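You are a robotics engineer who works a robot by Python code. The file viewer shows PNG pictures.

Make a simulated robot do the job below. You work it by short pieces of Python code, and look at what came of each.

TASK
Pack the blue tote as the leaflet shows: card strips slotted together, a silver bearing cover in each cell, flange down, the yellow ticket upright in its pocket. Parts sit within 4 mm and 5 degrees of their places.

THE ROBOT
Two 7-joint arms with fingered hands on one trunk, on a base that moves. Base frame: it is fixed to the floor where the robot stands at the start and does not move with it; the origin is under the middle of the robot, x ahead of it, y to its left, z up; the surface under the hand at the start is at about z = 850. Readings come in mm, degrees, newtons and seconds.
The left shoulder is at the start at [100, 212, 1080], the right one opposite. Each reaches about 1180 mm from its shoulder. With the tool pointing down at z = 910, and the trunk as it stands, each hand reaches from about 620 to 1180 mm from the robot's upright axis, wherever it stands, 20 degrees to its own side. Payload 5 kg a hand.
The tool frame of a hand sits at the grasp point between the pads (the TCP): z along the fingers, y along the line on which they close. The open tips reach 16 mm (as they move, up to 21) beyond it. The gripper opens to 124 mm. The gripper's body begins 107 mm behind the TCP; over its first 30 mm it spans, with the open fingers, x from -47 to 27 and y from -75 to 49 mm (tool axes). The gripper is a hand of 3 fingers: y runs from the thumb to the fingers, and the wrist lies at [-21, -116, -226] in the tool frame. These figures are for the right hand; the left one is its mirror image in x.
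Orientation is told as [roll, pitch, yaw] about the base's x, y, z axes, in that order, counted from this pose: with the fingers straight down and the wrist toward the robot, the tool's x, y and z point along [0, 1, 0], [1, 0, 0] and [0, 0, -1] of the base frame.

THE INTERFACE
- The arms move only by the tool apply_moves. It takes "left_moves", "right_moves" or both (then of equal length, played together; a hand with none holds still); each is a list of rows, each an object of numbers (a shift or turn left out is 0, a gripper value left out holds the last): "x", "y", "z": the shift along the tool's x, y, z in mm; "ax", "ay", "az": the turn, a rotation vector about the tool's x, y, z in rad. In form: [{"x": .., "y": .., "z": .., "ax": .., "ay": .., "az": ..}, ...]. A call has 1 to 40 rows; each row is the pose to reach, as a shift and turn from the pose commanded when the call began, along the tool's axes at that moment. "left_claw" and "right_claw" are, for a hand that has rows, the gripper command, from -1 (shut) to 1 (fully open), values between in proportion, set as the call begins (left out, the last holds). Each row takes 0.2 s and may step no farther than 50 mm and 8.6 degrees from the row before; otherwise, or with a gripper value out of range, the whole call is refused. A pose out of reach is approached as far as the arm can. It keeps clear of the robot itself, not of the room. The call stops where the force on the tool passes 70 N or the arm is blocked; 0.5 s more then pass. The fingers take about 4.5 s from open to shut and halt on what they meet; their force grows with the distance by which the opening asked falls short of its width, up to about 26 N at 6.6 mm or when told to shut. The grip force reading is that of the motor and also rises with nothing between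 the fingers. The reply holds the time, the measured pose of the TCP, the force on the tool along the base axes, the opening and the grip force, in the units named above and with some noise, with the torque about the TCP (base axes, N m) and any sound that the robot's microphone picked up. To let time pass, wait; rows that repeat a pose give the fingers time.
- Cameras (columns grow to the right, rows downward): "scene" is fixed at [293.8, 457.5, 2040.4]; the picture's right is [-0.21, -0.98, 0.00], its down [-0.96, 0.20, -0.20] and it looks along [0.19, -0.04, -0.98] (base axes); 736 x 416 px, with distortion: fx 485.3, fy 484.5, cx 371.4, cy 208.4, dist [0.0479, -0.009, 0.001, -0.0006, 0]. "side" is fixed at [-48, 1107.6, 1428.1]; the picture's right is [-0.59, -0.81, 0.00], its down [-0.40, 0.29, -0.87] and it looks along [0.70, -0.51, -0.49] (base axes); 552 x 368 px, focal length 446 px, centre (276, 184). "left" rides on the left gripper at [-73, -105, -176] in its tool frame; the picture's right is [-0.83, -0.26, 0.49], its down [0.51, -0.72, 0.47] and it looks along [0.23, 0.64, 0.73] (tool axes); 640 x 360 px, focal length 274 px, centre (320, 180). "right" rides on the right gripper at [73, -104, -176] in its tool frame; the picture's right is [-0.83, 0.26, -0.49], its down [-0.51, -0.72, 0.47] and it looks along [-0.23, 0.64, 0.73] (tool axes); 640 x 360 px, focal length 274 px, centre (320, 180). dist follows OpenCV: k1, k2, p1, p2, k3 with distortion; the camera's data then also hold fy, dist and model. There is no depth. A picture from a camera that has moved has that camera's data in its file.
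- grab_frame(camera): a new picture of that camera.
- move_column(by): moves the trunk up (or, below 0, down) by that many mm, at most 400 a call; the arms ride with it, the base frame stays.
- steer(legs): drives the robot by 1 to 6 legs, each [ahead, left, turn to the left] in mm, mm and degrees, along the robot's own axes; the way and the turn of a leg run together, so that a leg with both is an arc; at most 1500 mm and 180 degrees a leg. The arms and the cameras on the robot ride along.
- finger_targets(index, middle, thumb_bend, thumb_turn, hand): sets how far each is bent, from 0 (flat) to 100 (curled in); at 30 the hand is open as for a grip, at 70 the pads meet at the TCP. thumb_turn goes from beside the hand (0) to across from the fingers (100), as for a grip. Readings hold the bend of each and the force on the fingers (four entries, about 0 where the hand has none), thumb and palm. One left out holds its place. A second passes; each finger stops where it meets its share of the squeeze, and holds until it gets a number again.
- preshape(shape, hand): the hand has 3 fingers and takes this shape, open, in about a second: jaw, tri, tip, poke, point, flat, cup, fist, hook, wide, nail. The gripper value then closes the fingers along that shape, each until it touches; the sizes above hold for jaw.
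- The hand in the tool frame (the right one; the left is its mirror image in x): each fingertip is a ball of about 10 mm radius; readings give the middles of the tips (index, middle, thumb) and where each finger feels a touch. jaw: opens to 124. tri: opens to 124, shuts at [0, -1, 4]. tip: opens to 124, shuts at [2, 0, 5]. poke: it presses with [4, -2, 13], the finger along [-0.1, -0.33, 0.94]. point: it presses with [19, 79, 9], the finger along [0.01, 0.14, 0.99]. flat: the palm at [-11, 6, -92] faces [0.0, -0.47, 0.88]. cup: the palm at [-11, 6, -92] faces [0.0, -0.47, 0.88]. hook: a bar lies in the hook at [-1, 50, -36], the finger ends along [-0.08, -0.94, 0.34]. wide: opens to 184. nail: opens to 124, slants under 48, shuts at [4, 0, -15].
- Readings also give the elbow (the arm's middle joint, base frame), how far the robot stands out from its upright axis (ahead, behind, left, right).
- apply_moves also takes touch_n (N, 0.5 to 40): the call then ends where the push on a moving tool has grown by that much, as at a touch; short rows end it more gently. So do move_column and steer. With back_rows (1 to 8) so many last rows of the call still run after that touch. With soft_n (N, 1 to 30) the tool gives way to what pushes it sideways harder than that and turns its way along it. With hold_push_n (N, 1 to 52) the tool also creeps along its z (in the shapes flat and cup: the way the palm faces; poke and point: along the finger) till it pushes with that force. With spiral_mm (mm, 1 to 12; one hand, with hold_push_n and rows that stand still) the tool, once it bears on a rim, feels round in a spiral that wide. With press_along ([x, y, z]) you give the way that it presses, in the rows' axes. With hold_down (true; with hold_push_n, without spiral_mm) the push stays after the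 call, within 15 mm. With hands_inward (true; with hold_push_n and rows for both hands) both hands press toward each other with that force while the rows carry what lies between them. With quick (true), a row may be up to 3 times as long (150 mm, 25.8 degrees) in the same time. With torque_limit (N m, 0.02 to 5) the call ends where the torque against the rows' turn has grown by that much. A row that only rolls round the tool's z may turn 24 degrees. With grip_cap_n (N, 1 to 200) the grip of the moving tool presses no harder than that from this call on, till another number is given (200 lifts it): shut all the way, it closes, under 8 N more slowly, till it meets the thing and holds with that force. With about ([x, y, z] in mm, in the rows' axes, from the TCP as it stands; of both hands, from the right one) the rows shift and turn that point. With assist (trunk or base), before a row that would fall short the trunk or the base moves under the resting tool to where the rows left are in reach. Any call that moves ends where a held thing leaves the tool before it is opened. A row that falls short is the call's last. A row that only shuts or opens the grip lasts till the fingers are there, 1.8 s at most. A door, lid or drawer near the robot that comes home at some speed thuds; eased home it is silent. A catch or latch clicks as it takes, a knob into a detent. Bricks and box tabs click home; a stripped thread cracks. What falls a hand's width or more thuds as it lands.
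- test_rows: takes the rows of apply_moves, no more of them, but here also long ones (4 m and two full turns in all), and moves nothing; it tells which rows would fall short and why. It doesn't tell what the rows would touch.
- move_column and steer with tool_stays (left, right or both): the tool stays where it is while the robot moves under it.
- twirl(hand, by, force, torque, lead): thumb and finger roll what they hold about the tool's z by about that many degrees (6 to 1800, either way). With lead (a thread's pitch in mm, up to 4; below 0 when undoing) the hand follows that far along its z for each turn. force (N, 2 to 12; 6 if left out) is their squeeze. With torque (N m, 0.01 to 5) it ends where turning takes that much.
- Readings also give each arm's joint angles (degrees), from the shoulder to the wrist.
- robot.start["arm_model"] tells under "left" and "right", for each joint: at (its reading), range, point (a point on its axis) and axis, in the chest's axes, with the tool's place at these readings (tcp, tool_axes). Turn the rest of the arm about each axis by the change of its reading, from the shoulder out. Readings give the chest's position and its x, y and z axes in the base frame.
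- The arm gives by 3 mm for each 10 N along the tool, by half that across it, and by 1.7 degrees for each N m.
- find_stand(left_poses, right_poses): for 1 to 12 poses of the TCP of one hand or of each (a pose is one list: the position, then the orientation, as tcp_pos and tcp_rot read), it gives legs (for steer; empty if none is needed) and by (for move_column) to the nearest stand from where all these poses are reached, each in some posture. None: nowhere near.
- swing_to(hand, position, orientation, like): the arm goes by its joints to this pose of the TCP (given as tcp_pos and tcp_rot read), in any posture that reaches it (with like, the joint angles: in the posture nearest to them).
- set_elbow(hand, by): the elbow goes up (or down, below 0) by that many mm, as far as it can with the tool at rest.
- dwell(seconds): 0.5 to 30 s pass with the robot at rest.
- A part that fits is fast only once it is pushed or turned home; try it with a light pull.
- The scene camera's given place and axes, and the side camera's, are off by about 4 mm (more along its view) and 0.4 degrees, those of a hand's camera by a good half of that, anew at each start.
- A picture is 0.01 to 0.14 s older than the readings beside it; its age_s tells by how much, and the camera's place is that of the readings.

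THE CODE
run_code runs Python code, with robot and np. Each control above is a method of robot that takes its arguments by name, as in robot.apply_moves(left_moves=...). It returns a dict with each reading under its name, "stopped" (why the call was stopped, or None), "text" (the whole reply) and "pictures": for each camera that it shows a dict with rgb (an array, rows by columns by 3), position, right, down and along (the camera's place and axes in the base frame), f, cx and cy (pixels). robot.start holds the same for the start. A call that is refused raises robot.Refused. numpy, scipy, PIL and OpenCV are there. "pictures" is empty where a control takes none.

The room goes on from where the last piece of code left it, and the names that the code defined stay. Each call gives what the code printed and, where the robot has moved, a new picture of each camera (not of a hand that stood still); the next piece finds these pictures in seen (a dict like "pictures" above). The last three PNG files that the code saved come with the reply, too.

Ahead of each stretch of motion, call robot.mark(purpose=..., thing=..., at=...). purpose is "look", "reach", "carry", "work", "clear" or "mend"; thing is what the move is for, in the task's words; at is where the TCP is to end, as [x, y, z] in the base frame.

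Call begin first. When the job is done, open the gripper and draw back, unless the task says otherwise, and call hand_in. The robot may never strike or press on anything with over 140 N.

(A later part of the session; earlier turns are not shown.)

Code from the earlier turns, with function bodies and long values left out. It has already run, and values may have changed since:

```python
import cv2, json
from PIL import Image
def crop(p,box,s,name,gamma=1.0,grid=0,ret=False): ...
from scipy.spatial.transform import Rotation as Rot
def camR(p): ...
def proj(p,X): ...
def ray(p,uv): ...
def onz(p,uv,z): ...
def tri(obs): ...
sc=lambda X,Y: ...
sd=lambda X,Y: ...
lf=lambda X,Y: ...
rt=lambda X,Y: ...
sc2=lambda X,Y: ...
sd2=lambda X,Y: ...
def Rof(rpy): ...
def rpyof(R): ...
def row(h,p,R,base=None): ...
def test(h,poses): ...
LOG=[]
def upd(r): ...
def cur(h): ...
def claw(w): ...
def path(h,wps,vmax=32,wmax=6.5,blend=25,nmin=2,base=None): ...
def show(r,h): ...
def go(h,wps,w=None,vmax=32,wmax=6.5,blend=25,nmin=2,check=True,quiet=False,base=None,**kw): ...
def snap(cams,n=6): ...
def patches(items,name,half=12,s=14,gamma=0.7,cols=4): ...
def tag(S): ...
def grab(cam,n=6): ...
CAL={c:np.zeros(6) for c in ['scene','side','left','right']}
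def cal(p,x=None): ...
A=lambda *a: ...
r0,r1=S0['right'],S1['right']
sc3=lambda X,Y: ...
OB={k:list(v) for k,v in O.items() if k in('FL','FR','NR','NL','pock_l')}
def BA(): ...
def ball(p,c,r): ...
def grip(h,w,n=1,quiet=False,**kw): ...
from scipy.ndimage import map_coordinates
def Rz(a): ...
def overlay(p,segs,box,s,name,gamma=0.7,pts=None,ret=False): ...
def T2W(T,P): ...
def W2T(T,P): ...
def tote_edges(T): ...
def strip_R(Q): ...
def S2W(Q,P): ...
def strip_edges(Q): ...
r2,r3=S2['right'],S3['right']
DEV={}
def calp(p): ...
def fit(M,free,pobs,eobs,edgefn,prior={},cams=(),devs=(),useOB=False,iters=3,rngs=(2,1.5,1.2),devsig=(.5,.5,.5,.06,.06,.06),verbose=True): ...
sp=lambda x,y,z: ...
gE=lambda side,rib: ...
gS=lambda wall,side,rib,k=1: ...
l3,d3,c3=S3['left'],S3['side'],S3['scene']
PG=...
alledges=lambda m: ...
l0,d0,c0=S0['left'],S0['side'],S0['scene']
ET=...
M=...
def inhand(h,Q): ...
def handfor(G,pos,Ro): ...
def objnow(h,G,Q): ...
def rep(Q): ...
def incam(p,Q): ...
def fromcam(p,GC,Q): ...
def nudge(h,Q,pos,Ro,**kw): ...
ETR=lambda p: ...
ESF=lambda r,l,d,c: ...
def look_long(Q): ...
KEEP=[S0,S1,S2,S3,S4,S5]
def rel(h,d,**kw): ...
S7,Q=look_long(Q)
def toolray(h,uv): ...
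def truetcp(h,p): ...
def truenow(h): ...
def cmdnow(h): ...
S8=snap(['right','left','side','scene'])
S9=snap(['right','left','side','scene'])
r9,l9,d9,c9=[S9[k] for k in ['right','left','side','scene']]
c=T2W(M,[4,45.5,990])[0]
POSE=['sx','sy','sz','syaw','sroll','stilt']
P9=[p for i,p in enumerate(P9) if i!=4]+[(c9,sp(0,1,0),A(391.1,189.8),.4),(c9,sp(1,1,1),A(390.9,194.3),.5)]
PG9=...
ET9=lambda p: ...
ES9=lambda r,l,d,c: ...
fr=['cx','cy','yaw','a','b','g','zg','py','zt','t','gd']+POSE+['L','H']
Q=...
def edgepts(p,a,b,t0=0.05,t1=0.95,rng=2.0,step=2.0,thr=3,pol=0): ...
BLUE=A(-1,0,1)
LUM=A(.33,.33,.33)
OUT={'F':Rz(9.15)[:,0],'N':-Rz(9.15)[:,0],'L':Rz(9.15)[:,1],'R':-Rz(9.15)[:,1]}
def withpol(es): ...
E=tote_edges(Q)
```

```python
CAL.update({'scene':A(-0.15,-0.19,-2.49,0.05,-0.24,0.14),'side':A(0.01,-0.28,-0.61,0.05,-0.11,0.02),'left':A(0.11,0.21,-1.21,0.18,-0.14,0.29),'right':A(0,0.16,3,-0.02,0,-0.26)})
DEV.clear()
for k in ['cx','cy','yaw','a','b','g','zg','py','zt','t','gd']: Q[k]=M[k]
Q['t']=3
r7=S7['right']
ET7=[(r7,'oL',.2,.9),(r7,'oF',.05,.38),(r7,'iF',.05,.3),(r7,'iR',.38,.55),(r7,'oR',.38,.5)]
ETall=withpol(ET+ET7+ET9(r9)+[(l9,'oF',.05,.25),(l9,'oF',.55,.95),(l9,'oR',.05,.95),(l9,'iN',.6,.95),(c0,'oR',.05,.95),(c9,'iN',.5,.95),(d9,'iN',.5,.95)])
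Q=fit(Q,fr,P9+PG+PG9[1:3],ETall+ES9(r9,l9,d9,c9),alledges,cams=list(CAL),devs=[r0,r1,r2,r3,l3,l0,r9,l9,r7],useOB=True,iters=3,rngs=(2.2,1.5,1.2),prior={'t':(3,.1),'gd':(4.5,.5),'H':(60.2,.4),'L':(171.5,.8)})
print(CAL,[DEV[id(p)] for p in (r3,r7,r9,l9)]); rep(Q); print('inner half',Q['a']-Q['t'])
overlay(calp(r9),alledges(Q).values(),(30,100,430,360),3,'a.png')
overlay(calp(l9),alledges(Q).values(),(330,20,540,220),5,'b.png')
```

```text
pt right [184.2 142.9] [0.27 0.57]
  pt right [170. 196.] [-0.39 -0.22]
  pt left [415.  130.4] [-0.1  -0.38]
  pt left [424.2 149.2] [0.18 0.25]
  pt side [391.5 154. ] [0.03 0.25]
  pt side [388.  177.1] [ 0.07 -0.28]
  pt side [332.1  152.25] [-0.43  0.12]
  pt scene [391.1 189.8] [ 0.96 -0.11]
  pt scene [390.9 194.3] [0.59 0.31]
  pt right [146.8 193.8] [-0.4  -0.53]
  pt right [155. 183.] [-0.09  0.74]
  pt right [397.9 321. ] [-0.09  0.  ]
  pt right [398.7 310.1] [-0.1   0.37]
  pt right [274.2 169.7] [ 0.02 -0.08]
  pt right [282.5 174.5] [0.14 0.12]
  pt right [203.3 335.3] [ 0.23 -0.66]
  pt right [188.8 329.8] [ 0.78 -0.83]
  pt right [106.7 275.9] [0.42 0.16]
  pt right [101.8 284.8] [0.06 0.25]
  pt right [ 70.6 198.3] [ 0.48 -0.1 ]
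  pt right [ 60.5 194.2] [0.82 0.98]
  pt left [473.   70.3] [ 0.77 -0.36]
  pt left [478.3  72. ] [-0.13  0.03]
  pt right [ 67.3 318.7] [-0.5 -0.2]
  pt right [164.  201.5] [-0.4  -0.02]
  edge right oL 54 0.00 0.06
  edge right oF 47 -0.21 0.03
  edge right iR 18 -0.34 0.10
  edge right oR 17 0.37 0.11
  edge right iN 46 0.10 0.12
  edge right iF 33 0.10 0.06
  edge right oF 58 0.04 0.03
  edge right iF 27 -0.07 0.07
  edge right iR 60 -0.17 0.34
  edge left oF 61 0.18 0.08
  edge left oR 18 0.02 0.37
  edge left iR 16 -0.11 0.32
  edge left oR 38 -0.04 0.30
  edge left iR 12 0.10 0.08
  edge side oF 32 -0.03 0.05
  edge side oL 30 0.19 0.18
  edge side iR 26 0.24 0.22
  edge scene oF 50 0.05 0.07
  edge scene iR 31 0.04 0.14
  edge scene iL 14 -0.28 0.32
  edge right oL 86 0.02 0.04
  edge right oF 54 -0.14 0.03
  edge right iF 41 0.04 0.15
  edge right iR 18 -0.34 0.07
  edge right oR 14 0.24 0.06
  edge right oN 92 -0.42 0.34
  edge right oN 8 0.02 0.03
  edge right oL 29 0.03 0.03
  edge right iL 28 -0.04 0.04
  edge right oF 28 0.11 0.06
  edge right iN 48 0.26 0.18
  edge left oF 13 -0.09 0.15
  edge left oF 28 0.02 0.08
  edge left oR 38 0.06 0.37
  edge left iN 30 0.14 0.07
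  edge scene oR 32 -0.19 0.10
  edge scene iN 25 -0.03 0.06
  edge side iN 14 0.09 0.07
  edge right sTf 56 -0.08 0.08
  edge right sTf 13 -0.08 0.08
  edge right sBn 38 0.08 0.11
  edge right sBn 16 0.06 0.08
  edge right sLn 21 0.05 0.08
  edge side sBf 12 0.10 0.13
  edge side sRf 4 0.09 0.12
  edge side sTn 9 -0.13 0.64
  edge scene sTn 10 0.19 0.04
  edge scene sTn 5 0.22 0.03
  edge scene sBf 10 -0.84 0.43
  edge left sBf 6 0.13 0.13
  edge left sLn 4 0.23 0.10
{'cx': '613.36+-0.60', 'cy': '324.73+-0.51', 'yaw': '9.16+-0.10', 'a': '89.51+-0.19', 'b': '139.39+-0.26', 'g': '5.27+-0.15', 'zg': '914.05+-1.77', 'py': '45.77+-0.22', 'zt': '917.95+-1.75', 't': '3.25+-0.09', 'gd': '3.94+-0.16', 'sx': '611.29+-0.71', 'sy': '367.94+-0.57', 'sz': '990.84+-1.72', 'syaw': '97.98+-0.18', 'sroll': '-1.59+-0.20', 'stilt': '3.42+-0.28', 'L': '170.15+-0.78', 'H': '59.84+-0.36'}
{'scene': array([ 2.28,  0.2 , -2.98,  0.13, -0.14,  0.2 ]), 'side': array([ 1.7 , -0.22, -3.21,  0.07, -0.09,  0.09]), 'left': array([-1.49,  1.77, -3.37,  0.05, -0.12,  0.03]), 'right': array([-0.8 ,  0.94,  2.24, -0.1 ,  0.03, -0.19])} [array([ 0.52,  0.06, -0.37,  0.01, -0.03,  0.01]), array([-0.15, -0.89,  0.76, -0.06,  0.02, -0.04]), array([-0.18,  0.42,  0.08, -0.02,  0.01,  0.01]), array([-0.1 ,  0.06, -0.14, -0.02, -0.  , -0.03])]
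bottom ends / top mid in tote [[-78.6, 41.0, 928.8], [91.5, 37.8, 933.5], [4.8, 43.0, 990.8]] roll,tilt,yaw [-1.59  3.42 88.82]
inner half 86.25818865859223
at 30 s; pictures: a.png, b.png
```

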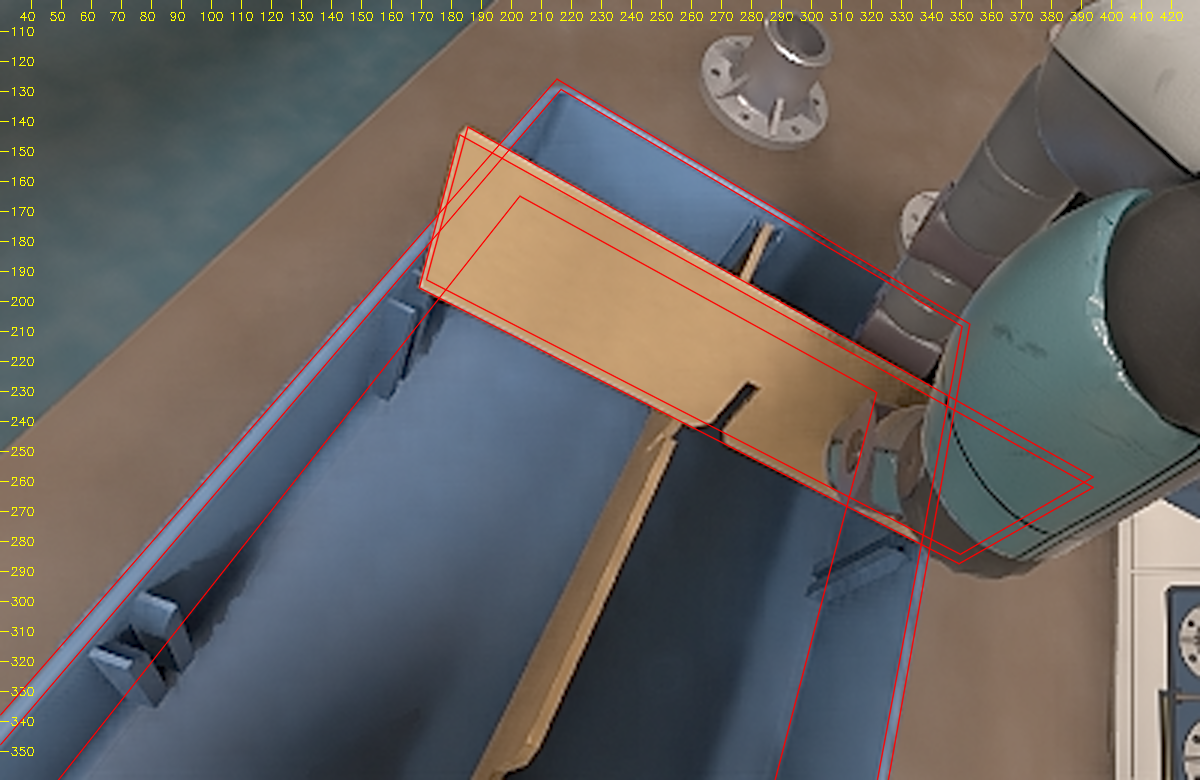

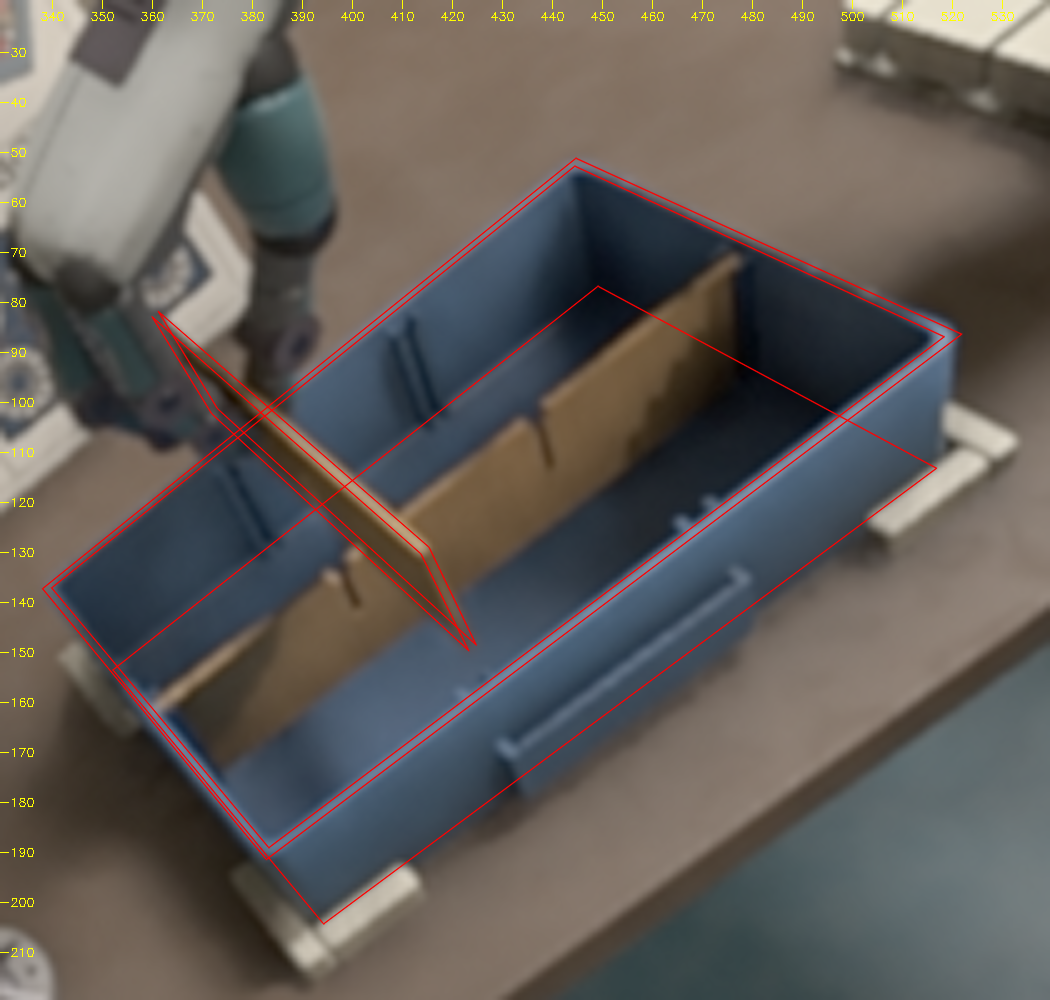

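```python
M=dict(Q); GC=incam(r9,Q)
r=nudge('right',Q,T2W(M,[0,45.7,M['zt']+3+M['H']]),Rz(M['yaw']+90),vmax=5,wmax=2,check=False)
def look_short(Q,ETf,ESf,box=(30,100,430,360),verbose=False):
    global GC
    S=snap(['right','left','side','scene'],4); KEEP.append(S)
    rr,l,d,c=[S[k] for k in ['right','left','side','scene']]
    DEV[id(l)]=DEV[id(l9)]; DEV.pop(id(rr),None)
    fit(dict(Q),[],[],withpol(ETf(rr)),alledges,devs=[rr],rngs=(2.2,1.5,1.2),devsig=(1,1,1,.06,.06,.06),verbose=False)
    Q=fromcam(rr,GC,Q); rep(Q)
    pri={k:(Q[k],1.0) for k in POSE}
    Q=fit(Q,POSE,[],withpol(ETf(rr))+ESf(rr,l,d,c),alledges,devs=[rr],rngs=(2,1.5,1.1),devsig=(1,1,1,.06,.06,.06),prior=pri,verbose=verbose)
    rep(Q); print(DEV[id(rr)]); GC=incam(rr,Q)
    overlay(calp(rr),alledges(Q).values(),box,3,'a.png')
    Image.fromarray(np.hstack([overlay(calp(l),strip_edges(Q).values(),(350,50,490,190),5,None,ret=True),overlay(calp(d),strip_edges(Q).values(),(320,110,420,210),7,None,ret=True)])).save('b.png')
    return S,Q
ES9=lambda r,l,d,c:[(r,'sTf',.02,.45),(r,'sTf',.56,.68),(r,'sBn',.06,.38),(r,'sBn',.58,.75),(r,'sLn',.1,.8),(d,'sBf',.55,.9),(d,'sRf',.55,.9),(d,'sTn',.12,.4),(c,'sTn',.03,.3),(c,'sTn',.46,.58),(l,'sBf',.05,.2),(l,'sLn',.5,.9)]
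S10,Q=look_short(Q,ET9,ES9,verbose=True)
```

```text
t 31.7 stopped: None
   tcp_pos [636.0, 375.5, 966.6]
   tcp_rot [1.3, -7.0, 99.8]
   wrist_force [-0.3, -0.1, 0.5]
   ft_torque [0.0, -0.04, 0.0]
   grip_width 1.5
   gripper_force 25.8
   finger forces [16.0, 6.5, 0.0, 0.0, 22.5, 0.0]
   fingertips [[4.3, 5.2, 4.5], [-16.2, 6.9, 3.2], [-1.8, -9.6, 2.0]]
   joint angles [125.0, 0.2, -75.9, 81.3, 102.2, -62.5, -20.9]
  * right_touch [[4.4, 0.3, 1.9], [-15.6, -0.2, 3.5], [-2.4, -3.7, 3.0]]
  * right joints allow a turn about the tool's z of [170.0, -80.0]
{}
bottom ends / top mid in tote [[-84.9, 45.3, 921.3], [85.3, 44.9, 922.1], [-0.1, 45.7, 981.5]] roll,tilt,yaw [-0.27  0.58 89.87]
  edge right oN 95 -0.18 0.15
  edge right oN 8 0.02 0.06
  edge right oL 29 0.08 0.05
  edge right iL 28 -0.04 0.04
  edge right oF 24 0.01 0.07
  edge right iN 51 0.11 0.18
  edge right sTf 56 -0.06 0.09
  edge right sTf 13 0.04 0.07
  edge right sBn 35 -0.01 0.11
  edge right sBn 16 -0.02 0.07
  edge right sLn 18 0.03 0.08
  edge side sBf 10 0.08 0.15
  edge side sRf 3 0.17 0.13
  edge side sTn 9 -0.24 0.45
  edge scene sTn 6 0.07 0.03
  edge scene sTn 4 0.08 0.05
  edge left sBf 6 0.06 0.09
{'sx': '606.27+-0.22', 'sy': '369.73+-0.20', 'sz': '981.66+-0.26', 'syaw': '99.16+-0.16', 'sroll': '-0.04+-0.21', 'stilt': '0.38+-0.17'}
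bottom ends / top mid in tote [[-84.9, 45.1, 921.8], [85.3, 45.2, 921.9], [0.2, 45.6, 981.7]] roll,tilt,yaw [-0.04  0.38 90.01]
[ 0.43  0.67  1.65  0.   -0.    0.01]
at 32 s; pictures: scene, right, side, a.png, b.png
```

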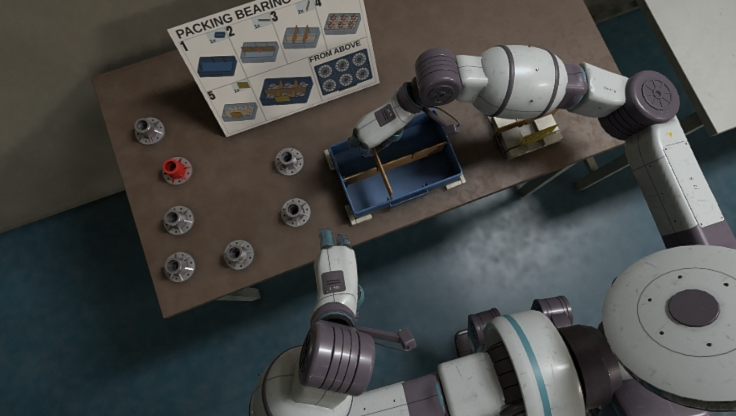

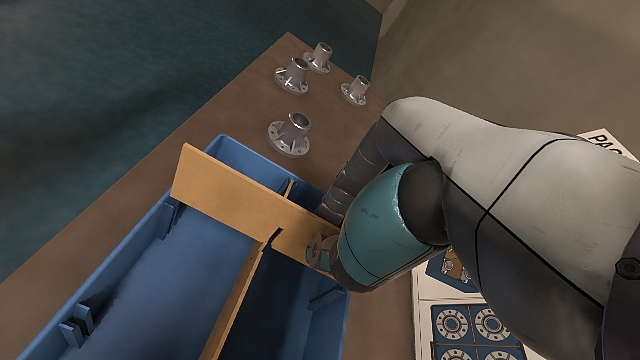

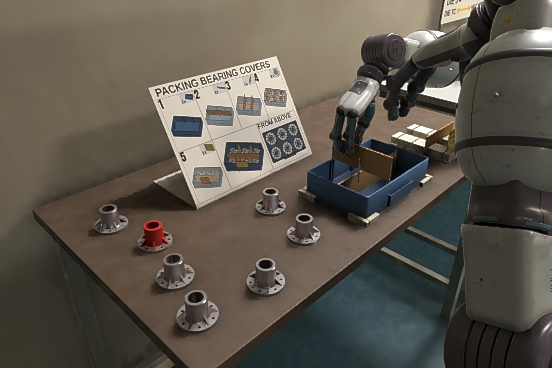

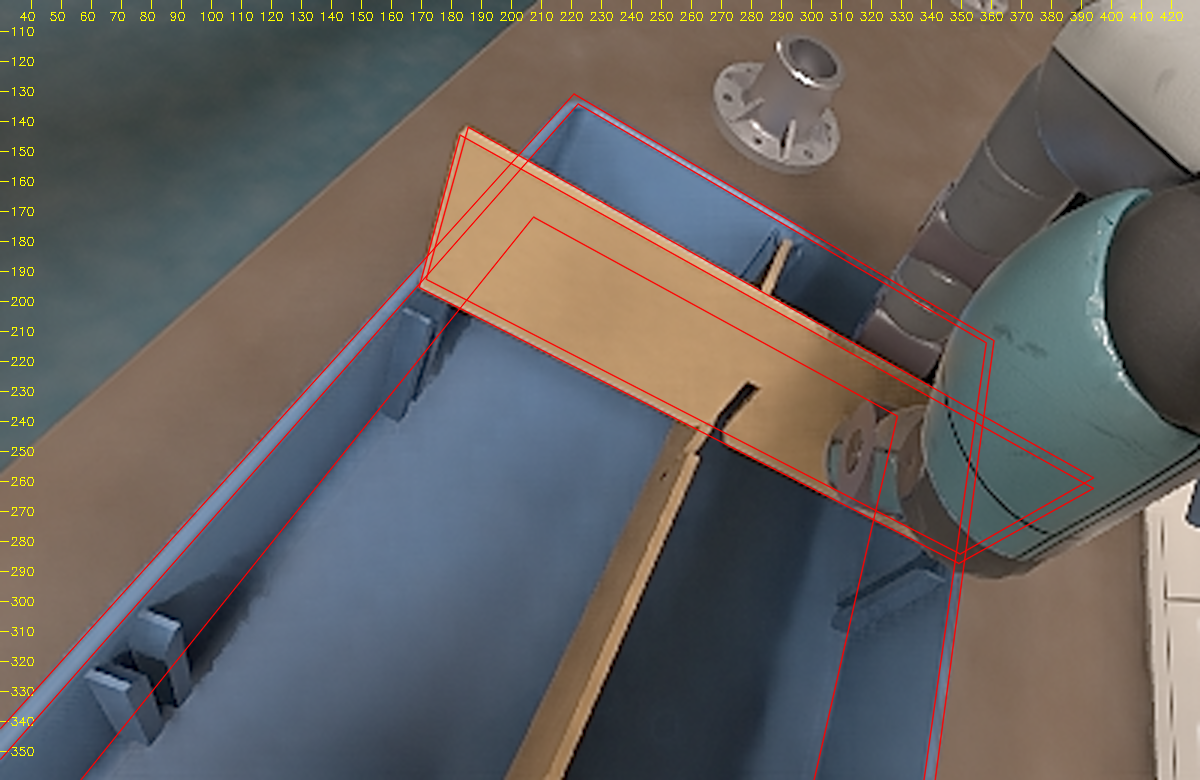

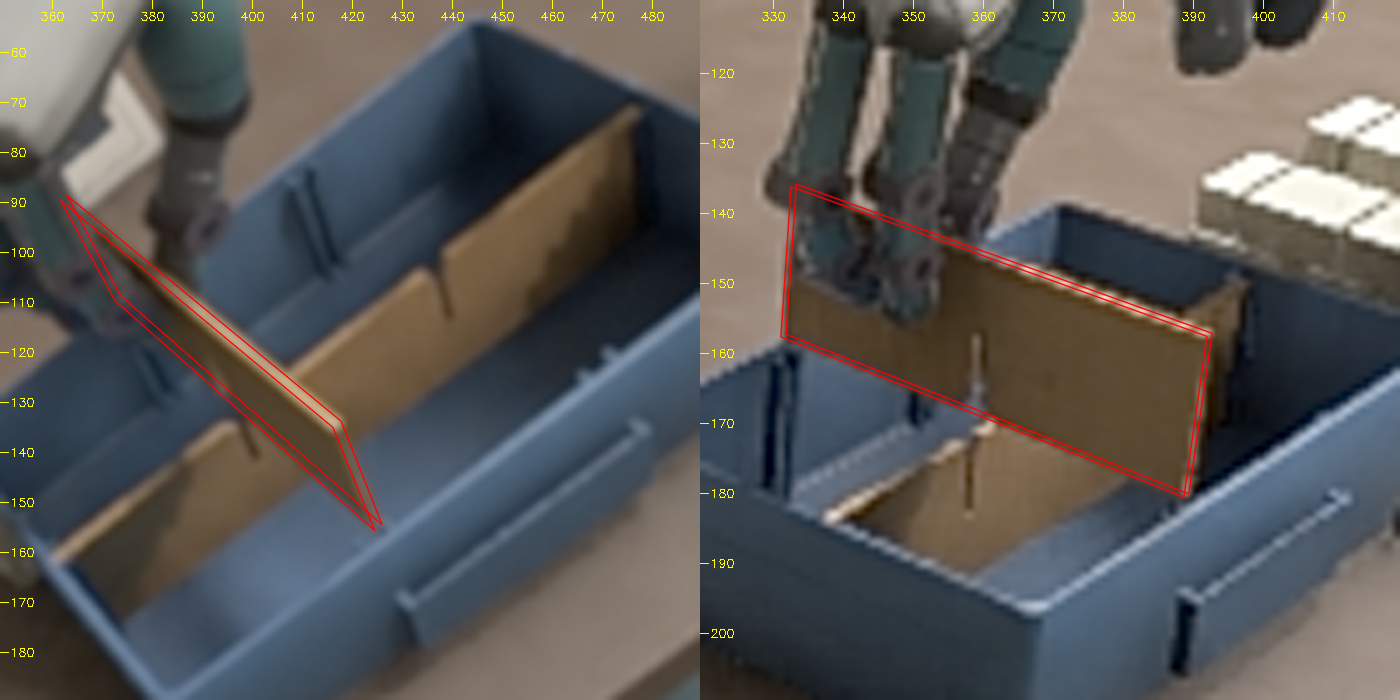

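```python
r=nudge('right',Q,T2W(M,[0,45.7,M['zt']-16+M['H']]),Rz(M['yaw']+90),vmax=4,check=False,touch_n=3)
ES9b=lambda r,l,d,c:[(r,'sTf',.02,.45),(r,'sTf',.6,.68),(r,'sBn',.1,.38),(r,'sBn',.58,.75),(r,'sLn',.1,.6),(d,'sBf',.6,.85),(d,'sTn',.12,.4),(c,'sTn',.03,.3),(c,'sTn',.5,.58)]
ET9b=lambda p:[(p,'oN',.4,.7),(p,'oL',.06,.4),(p,'iL',.06,.4),(p,'oF',.45,.62),(p,'iN',.4,.62)]
S11,Q=look_short(Q,ET9b,ES9b)
```

```text
t 33.3 stopped: stopped in row 6 (right hand): the force on the tool changed by as much as was asked; the commanded pose now lies on the row's line, as far along as the tool got
   tcp_pos [634.5, 376.2, 956.5]
   tcp_rot [1.3, -7.7, 99.8]
   wrist_force [0.1, 0.1, 2.4]
   ft_torque [0.05, -0.1, 0.02]
   grip_width 0.4
   gripper_force 25.6
   finger forces [14.5, 9.1, 0.0, 0.0, 23.3, 0.0]
   fingertips [[8.9, 5.8, 5.8], [-15.2, 9.0, 3.7], [-1.8, -9.6, 2.0]]
   joint angles [123.9, 0.4, -75.9, 81.9, 101.6, -61.8, -21.1]
  * right_touch [[9.0, -0.3, 4.5], [-17.0, 2.3, 3.4], [-0.9, -3.1, 2.2]]
  * right joints allow a turn about the tool's z of [170.0, -80.0]
  * stopped in row 6 (right hand) the force on the tool changed by as much as was asked; the commanded pose now lies on the row's line, as far along as the tool got
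{}
bottom ends / top mid in tote [[-86.1, 45.7, 913.5], [84.0, 45.9, 913.4], [-1.0, 45.4, 973.3]] roll,tilt,yaw [ 0.05 -0.4  90.07]
{'sx': '605.22+-0.33', 'sy': '369.33+-0.28', 'sz': '972.68+-0.28', 'syaw': '98.66+-0.26', 'sroll': '-0.38+-0.33', 'stilt': '-0.90+-0.23'}
bottom ends / top mid in tote [[-85.6, 47.0, 912.3], [84.5, 45.5, 913.4], [-0.9, 45.3, 972.7]] roll,tilt,yaw [-0.38 -0.9  89.5 ]
[ 0.41  1.09 -0.21 -0.01 -0.03 -0.01]
at 33 s; pictures: scene, right, side, a.png, b.png
```

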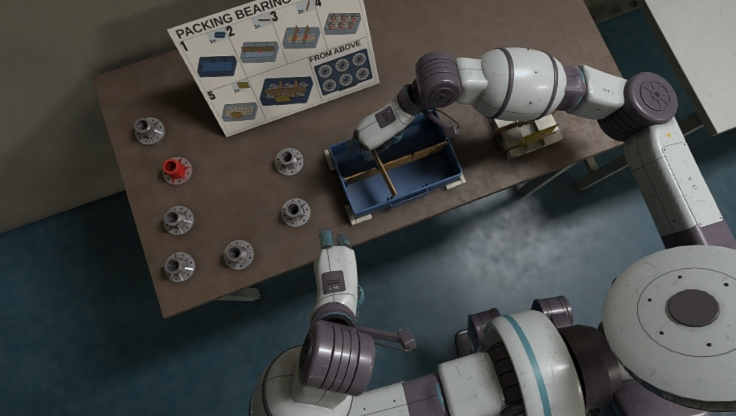

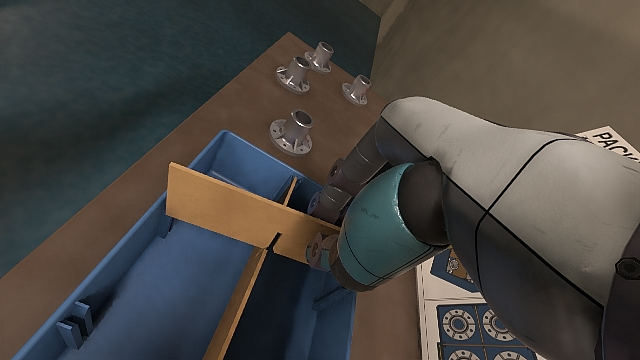

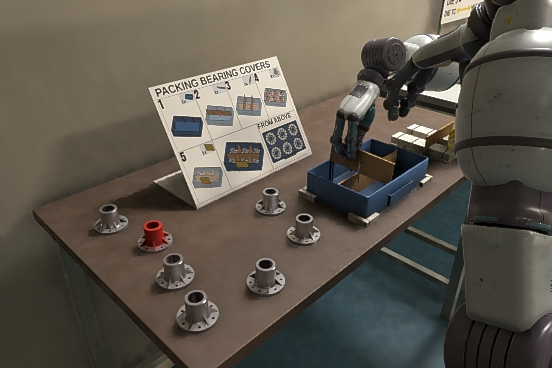

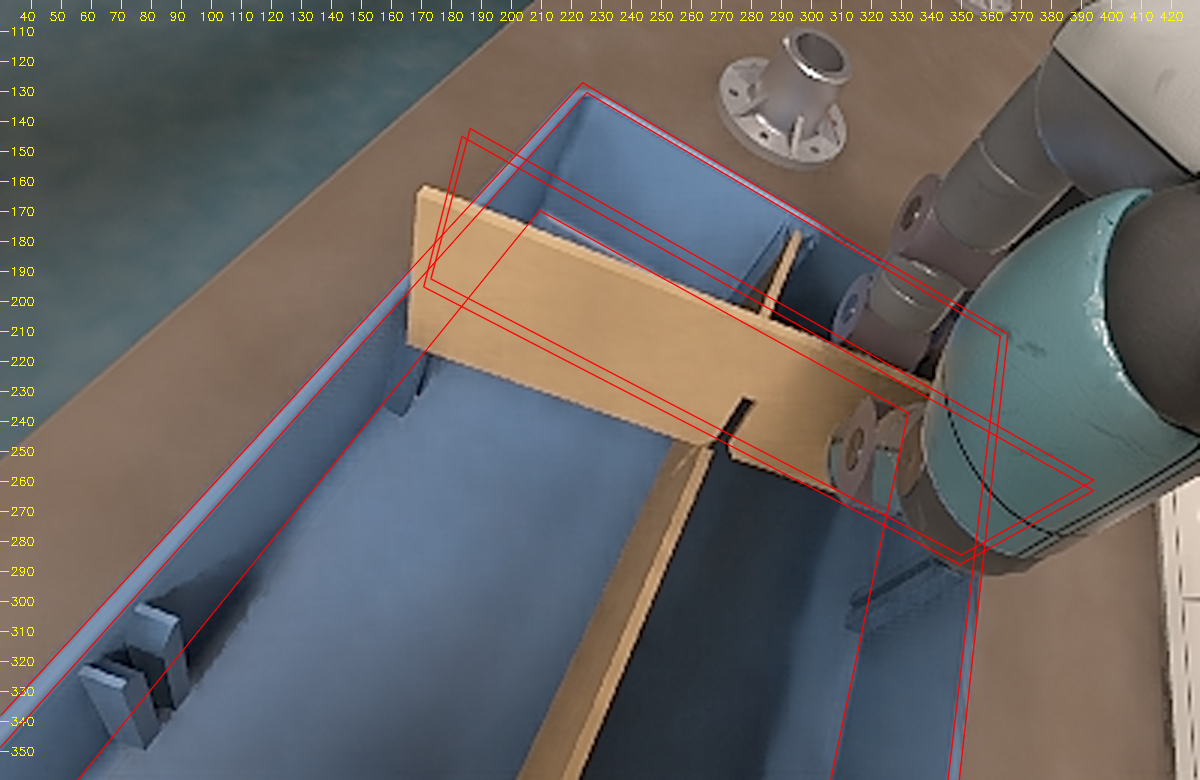

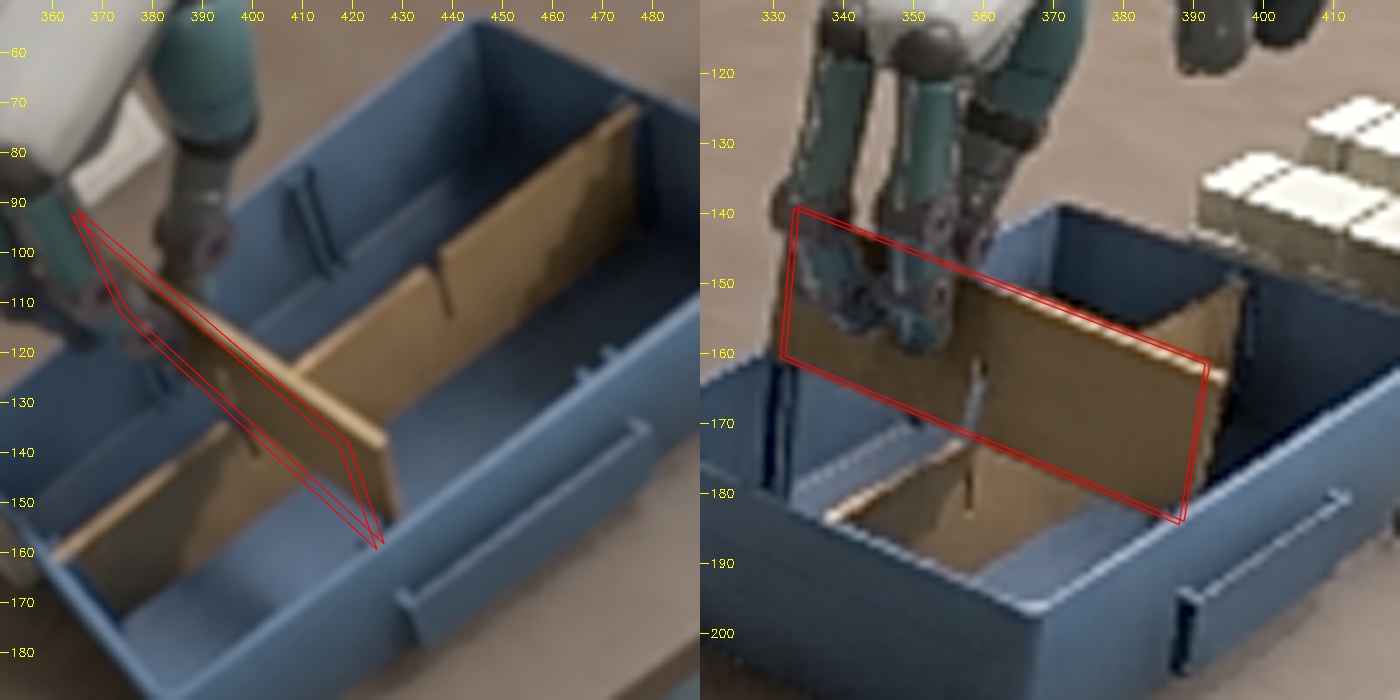

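```python
rr,l,d,c=[S11[k] for k in ['right','left','side','scene']]
P11=[(rr,sp(0,1,0),A(30+421/3,100+187/3),.4),(rr,sp(-1,1,1),A(30+406/3,100+343/3),.4),(l,sp(0,1,0),A(350+386/5,50+443/5),.5),(d,sp(0,1,0),A(320+525/7,110+378/7),.5),(d,sp(1,-1,1),A(320+72/7,110+355/7),.7),(rr,lambda m:S2W(m,[-1.5,0,-29]),A(30+747/3,100+399/3),1.5)]
Q=fit(Q,POSE,P11,[],None); rep(Q)
Q=fit(Q,POSE,P11[:4],withpol(ET9b(rr))+ES9b(rr,l,d,c),alledges,devs=[rr],rngs=(2,1.5,1.1),devsig=(1,1,1,.06,.06,.06)); rep(Q)
overlay(calp(rr),alledges(Q).values(),(130,140,390,330),5,'a.png')
overlay(calp(c),strip_edges(Q).values(),(345,110,425,215),10,'b.png')
for x in LOG: print(x['time'],x['right_fingertips'],x['right_bend'],x.get('right_touch'))
```

```text
pt right [170.33 162.33] [-0.02  0.12]
  pt right [165.33 214.33] [-0.18 -0.11]
  pt left [427.2 138.6] [-0.73 -0.04]
  pt side [395. 164.] [0.05 0.2 ]
  pt side [330.29 160.71] [-0.52 -0.99]
  pt right [279. 233.] [0.55 0.22]
{'sx': '603.57+-0.41', 'sy': '365.92+-1.19', 'sz': '970.17+-0.75', 'syaw': '104.03+-0.80', 'sroll': '-5.28+-0.37', 'stilt': '-0.38+-0.47'}
bottom ends / top mid in tote [[-82.1, 35.9, 902.8], [86.8, 50.2, 918.4], [-3.1, 42.2, 970.2]] roll,tilt,yaw [-5.28 -0.38 94.88]
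  pt right [170.33 162.33] [-0.02  0.69]
  pt right [165.33 214.33] [0.11 0.26]
  pt left [427.2 138.6] [-0.77  0.1 ]
  pt side [395. 164.] [-0.03  0.34]
  edge right oN 82 -0.02 0.08
  edge right oL 29 0.09 0.04
  edge right iL 28 -0.09 0.04
  edge right oF 18 -0.00 0.08
  edge right iN 52 -0.02 0.21
  edge right sTf 56 -0.12 0.12
  edge right sTf 9 0.07 0.13
  edge right sBn 30 -0.03 0.07
  edge right sBn 14 -0.02 0.16
  edge right sLn 13 0.07 0.20
  edge side sBf 5 0.01 0.10
  edge side sTn 6 0.14 0.64
  edge scene sTn 2 0.04 0.02
{'sx': '603.50+-0.25', 'sy': '366.67+-0.25', 'sz': '969.98+-0.31', 'syaw': '104.50+-0.18', 'sroll': '-5.41+-0.22', 'stilt': '-0.43+-0.17'}
bottom ends / top mid in tote [[-81.8, 36.1, 902.4], [86.9, 51.8, 918.4], [-3.1, 43.0, 970.0]] roll,tilt,yaw [-5.41 -0.43 95.34]
3.5 [[8.0, 24.2, 5.2], [-15.1, 24.8, 5.1], [-0.3, -26.1, 4.0]] [60.0, 61.0, 61.0, 100.0] None
5.2 [[8.0, 24.2, 5.2], [-15.1, 24.8, 5.1], [-0.3, -26.1, 4.0]] [60.0, 61.0, 61.0, 100.0] None
7.2 [[8.3, 8.2, 4.5], [-14.4, 9.6, 3.6], [0.5, -8.6, 3.4]] [70.0, 70.0, 70.0, 100.0] [[7.9, 2.5, 4.1], [-15.1, 1.5, 4.5], [0.0, -0.8, 4.1]]
11.2 [[8.3, 8.2, 4.5], [-16.0, 9.5, 5.2], [0.5, -8.6, 3.4]] [70.0, 70.0, 70.0, 100.0] [[8.1, 1.5, 4.2], [-14.8, 2.4, 4.0], [-0.3, -0.9, 4.4]]
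12.2 [[8.3, 8.2, 4.5], [-16.0, 9.5, 5.2], [0.5, -8.6, 3.4]] [70.0, 70.0, 70.0, 100.0] [[8.4, 2.2, 4.1], [-15.4, 1.8, 4.1], [0.6, -1.3, 4.5]]
12.9 [[8.3, 8.2, 4.5], [-16.6, 9.0, 4.1], [0.5, -8.6, 3.4]] [70.0, 70.0, 70.0, 100.0] [[7.8, 2.1, 3.8], [-15.9, 2.5, 3.2], [0.8, -1.2, 3.6]]
14.7 [[8.3, 8.2, 4.5], [-16.6, 9.0, 4.1], [0.5, -8.6, 3.4]] [70.0, 70.0, 70.0, 100.0] [[7.8, 1.8, 3.4], [-16.1, 2.0, 4.1], [0.0, -1.1, 4.2]]
18.3 [[8.3, 8.2, 4.5], [-16.6, 9.0, 4.1], [0.5, -8.6, 3.4]] [70.0, 70.0, 70.0, 100.0] [[7.9, 1.3, 4.0], [-16.5, 2.2, 4.0], [0.0, -0.9, 3.9]]
19.7 [[7.7, 21.1, 5.1], [-15.2, 21.1, 3.7], [-0.3, -21.9, 2.7]] [63.0, 63.0, 63.0, 100.0] None
24.1 [[7.7, 21.1, 5.1], [-15.2, 21.1, 3.7], [-0.3, -21.9, 2.7]] [63.0, 63.0, 63.0, 100.0] None
26.0 [[8.4, 7.6, 4.0], [-16.4, 7.2, 3.9], [-0.2, -10.8, 1.8]] [71.0, 71.0, 68.0, 100.0] [[7.1, 0.1, 5.1], [-15.2, -0.1, 3.6], [-0.4, -2.5, 3.2]]
30.5 [[4.3, 5.2, 4.5], [-15.9, 7.6, 3.1], [-1.8, -9.6, 2.0]] [71.0, 71.0, 68.0, 100.0] [[4.1, -0.2, 2.4], [-16.5, -0.2, 3.2], [-2.6, -3.3, 2.4]]
31.7 [[4.3, 5.2, 4.5], [-16.2, 6.9, 3.2], [-1.8, -9.6, 2.0]] [71.0, 71.0, 68.0, 100.0] [[4.4, 0.3, 1.9], [-15.6, -0.2, 3.5], [-2.4, -3.7, 3.0]]
33.3 [[8.9, 5.8, 5.8], [-15.2, 9.0, 3.7], [-1.8, -9.6, 2.0]] [71.0, 70.0, 69.0, 100.0] [[9.0, -0.3, 4.5], [-17.0, 2.3, 3.4], [-0.9, -3.1, 2.2]]
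at 33 s; pictures: a.png, b.png
```

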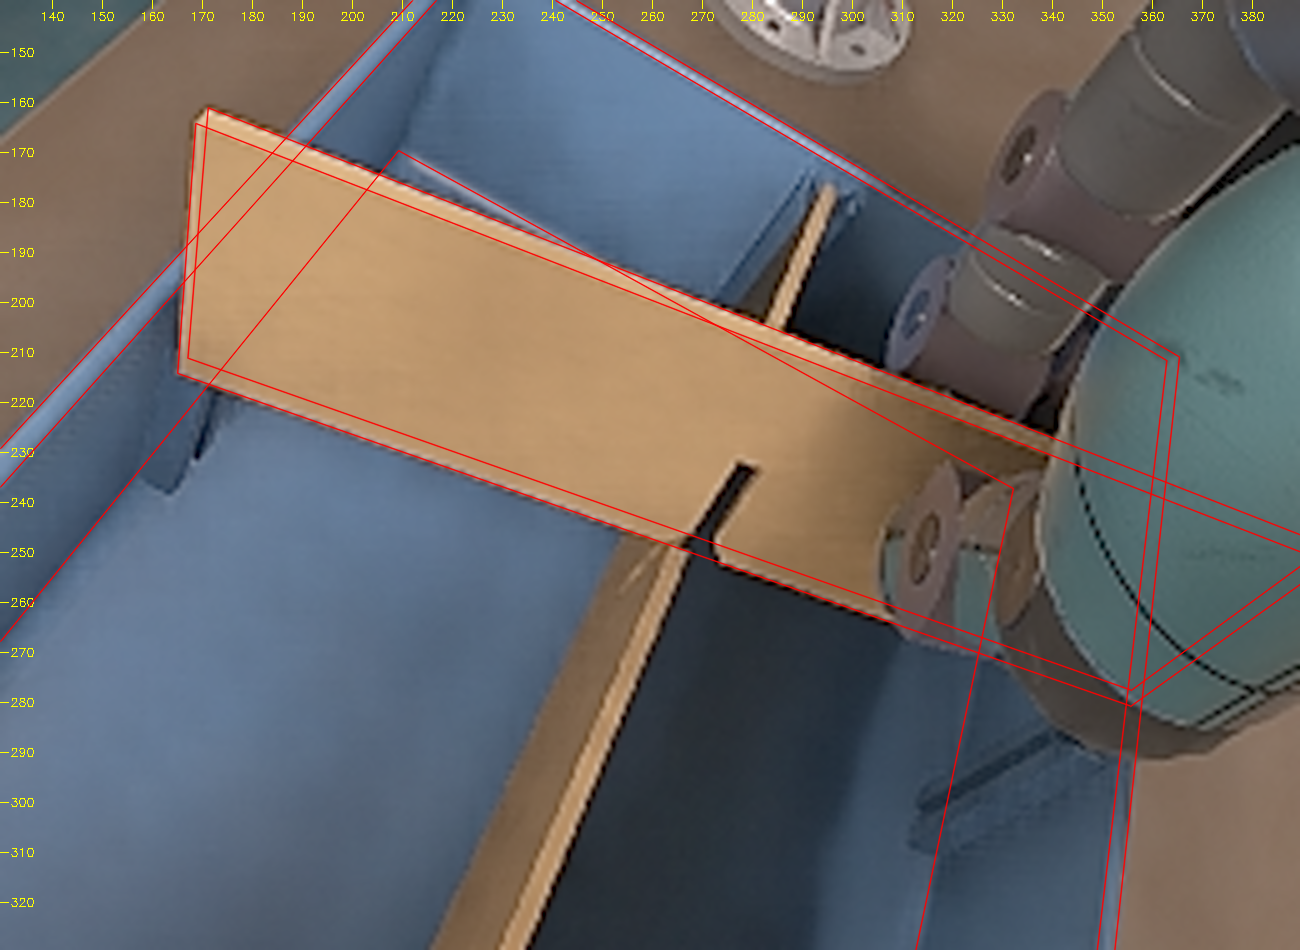

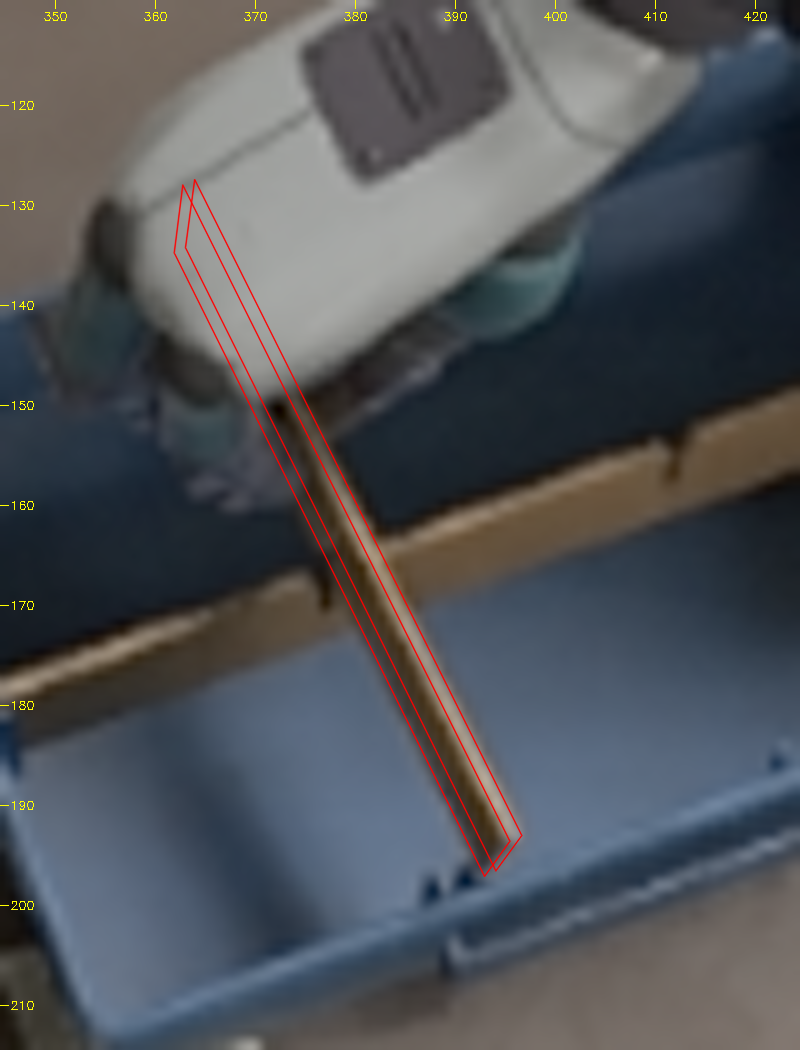

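```python
def spose(xn,y,zn,roll,yaw=90,tilt=0,Q_=None):
    "strip pose from its near bottom corner (tote x,y; z)"
    q=Q_ or M
    Ro=Rz(M['yaw']+yaw)@Rot.from_euler('xy',[roll,tilt],degrees=True).as_matrix()
    return T2W(M,[xn,y,zn])[0]-Ro@A(0,q['L']/2,-q['H']),Ro
def through(h,Q,poses,**kw):
    G=inhand(h,Q); return go(h,[handfor(G,*q) for q in poses],**kw)
GC=incam(rr,Q)
robot.mark(purpose='mend',thing='first short card strip',at=[636,376,965])
r=through('right',Q,[spose(-83,36.1,918.5,-1.5,95.3),spose(-83.5,45.7,917.5,-1.5,90)],vmax=3,wmax=1.3,blend=2,check=False)
S12,Q=look_short(Q,ET9b,ES9,verbose=True)
```

```text
t 35.6 stopped: None
   tcp_pos [638.1, 376.5, 963.6]
   tcp_rot [5.4, -6.7, 94.1]
   wrist_force [0.3, -0.2, -0.1]
   ft_torque [0.01, 0.01, -0.02]
   grip_width 0.2
   gripper_force 26.1
   finger forces [15.4, 8.1, 0.1, 0.1, 23.5, 0.0]
   fingertips [[8.9, 5.8, 5.8], [-16.3, 8.2, 3.7], [-0.8, -9.5, 2.5]]
   joint angles [124.7, 0.1, -75.9, 80.7, 101.7, -62.5, -14.9]
  * right_touch [[8.9, -0.4, 3.7], [-16.1, 0.6, 3.0], [-0.4, -3.1, 2.4]]
  * right joints allow a turn about the tool's z of [160.0, -80.0]
{}
bottom ends / top mid in tote [[-82.5, 45.3, 917.5], [87.6, 46.3, 921.8], [1.0, 46.2, 979.4]] roll,tilt,yaw [-1.45  0.35 90.3 ]
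  edge right oN 80 -0.09 0.08
  edge right oL 30 0.04 0.07
  edge right iL 29 -0.03 0.04
  edge right oF 20 0.02 0.11
  edge right iN 46 0.06 0.12
  edge right sTf 37 -0.12 0.59
  edge right sTf 13 0.08 0.29
  edge right sBn 10 -0.06 0.64
  edge right sBn 14 0.07 0.29
  edge right sLn 16 0.02 0.50
  edge side sBf 10 0.01 0.22
  edge side sRf 2 0.70 0.13
  edge side sTn 5 -0.04 0.14
  edge scene sTn 9 0.06 0.04
  edge scene sTn 4 -0.13 0.02
  edge left sBf 6 0.01 0.15
  edge left sLn 4 -0.15 0.09
{'sx': '607.21+-0.26', 'sy': '370.97+-0.22', 'sz': '979.68+-0.26', 'syaw': '99.01+-0.16', 'sroll': '-0.57+-0.23', 'stilt': '0.28+-0.19'}
bottom ends / top mid in tote [[-83.2, 46.6, 919.0], [87.0, 46.1, 920.7], [1.3, 46.6, 979.7]] roll,tilt,yaw [-0.57  0.28 89.85]
[-0.19  1.4   0.37  0.   -0.01 -0.  ]
at 36 s; pictures: scene, right, side, a.png, b.png
```

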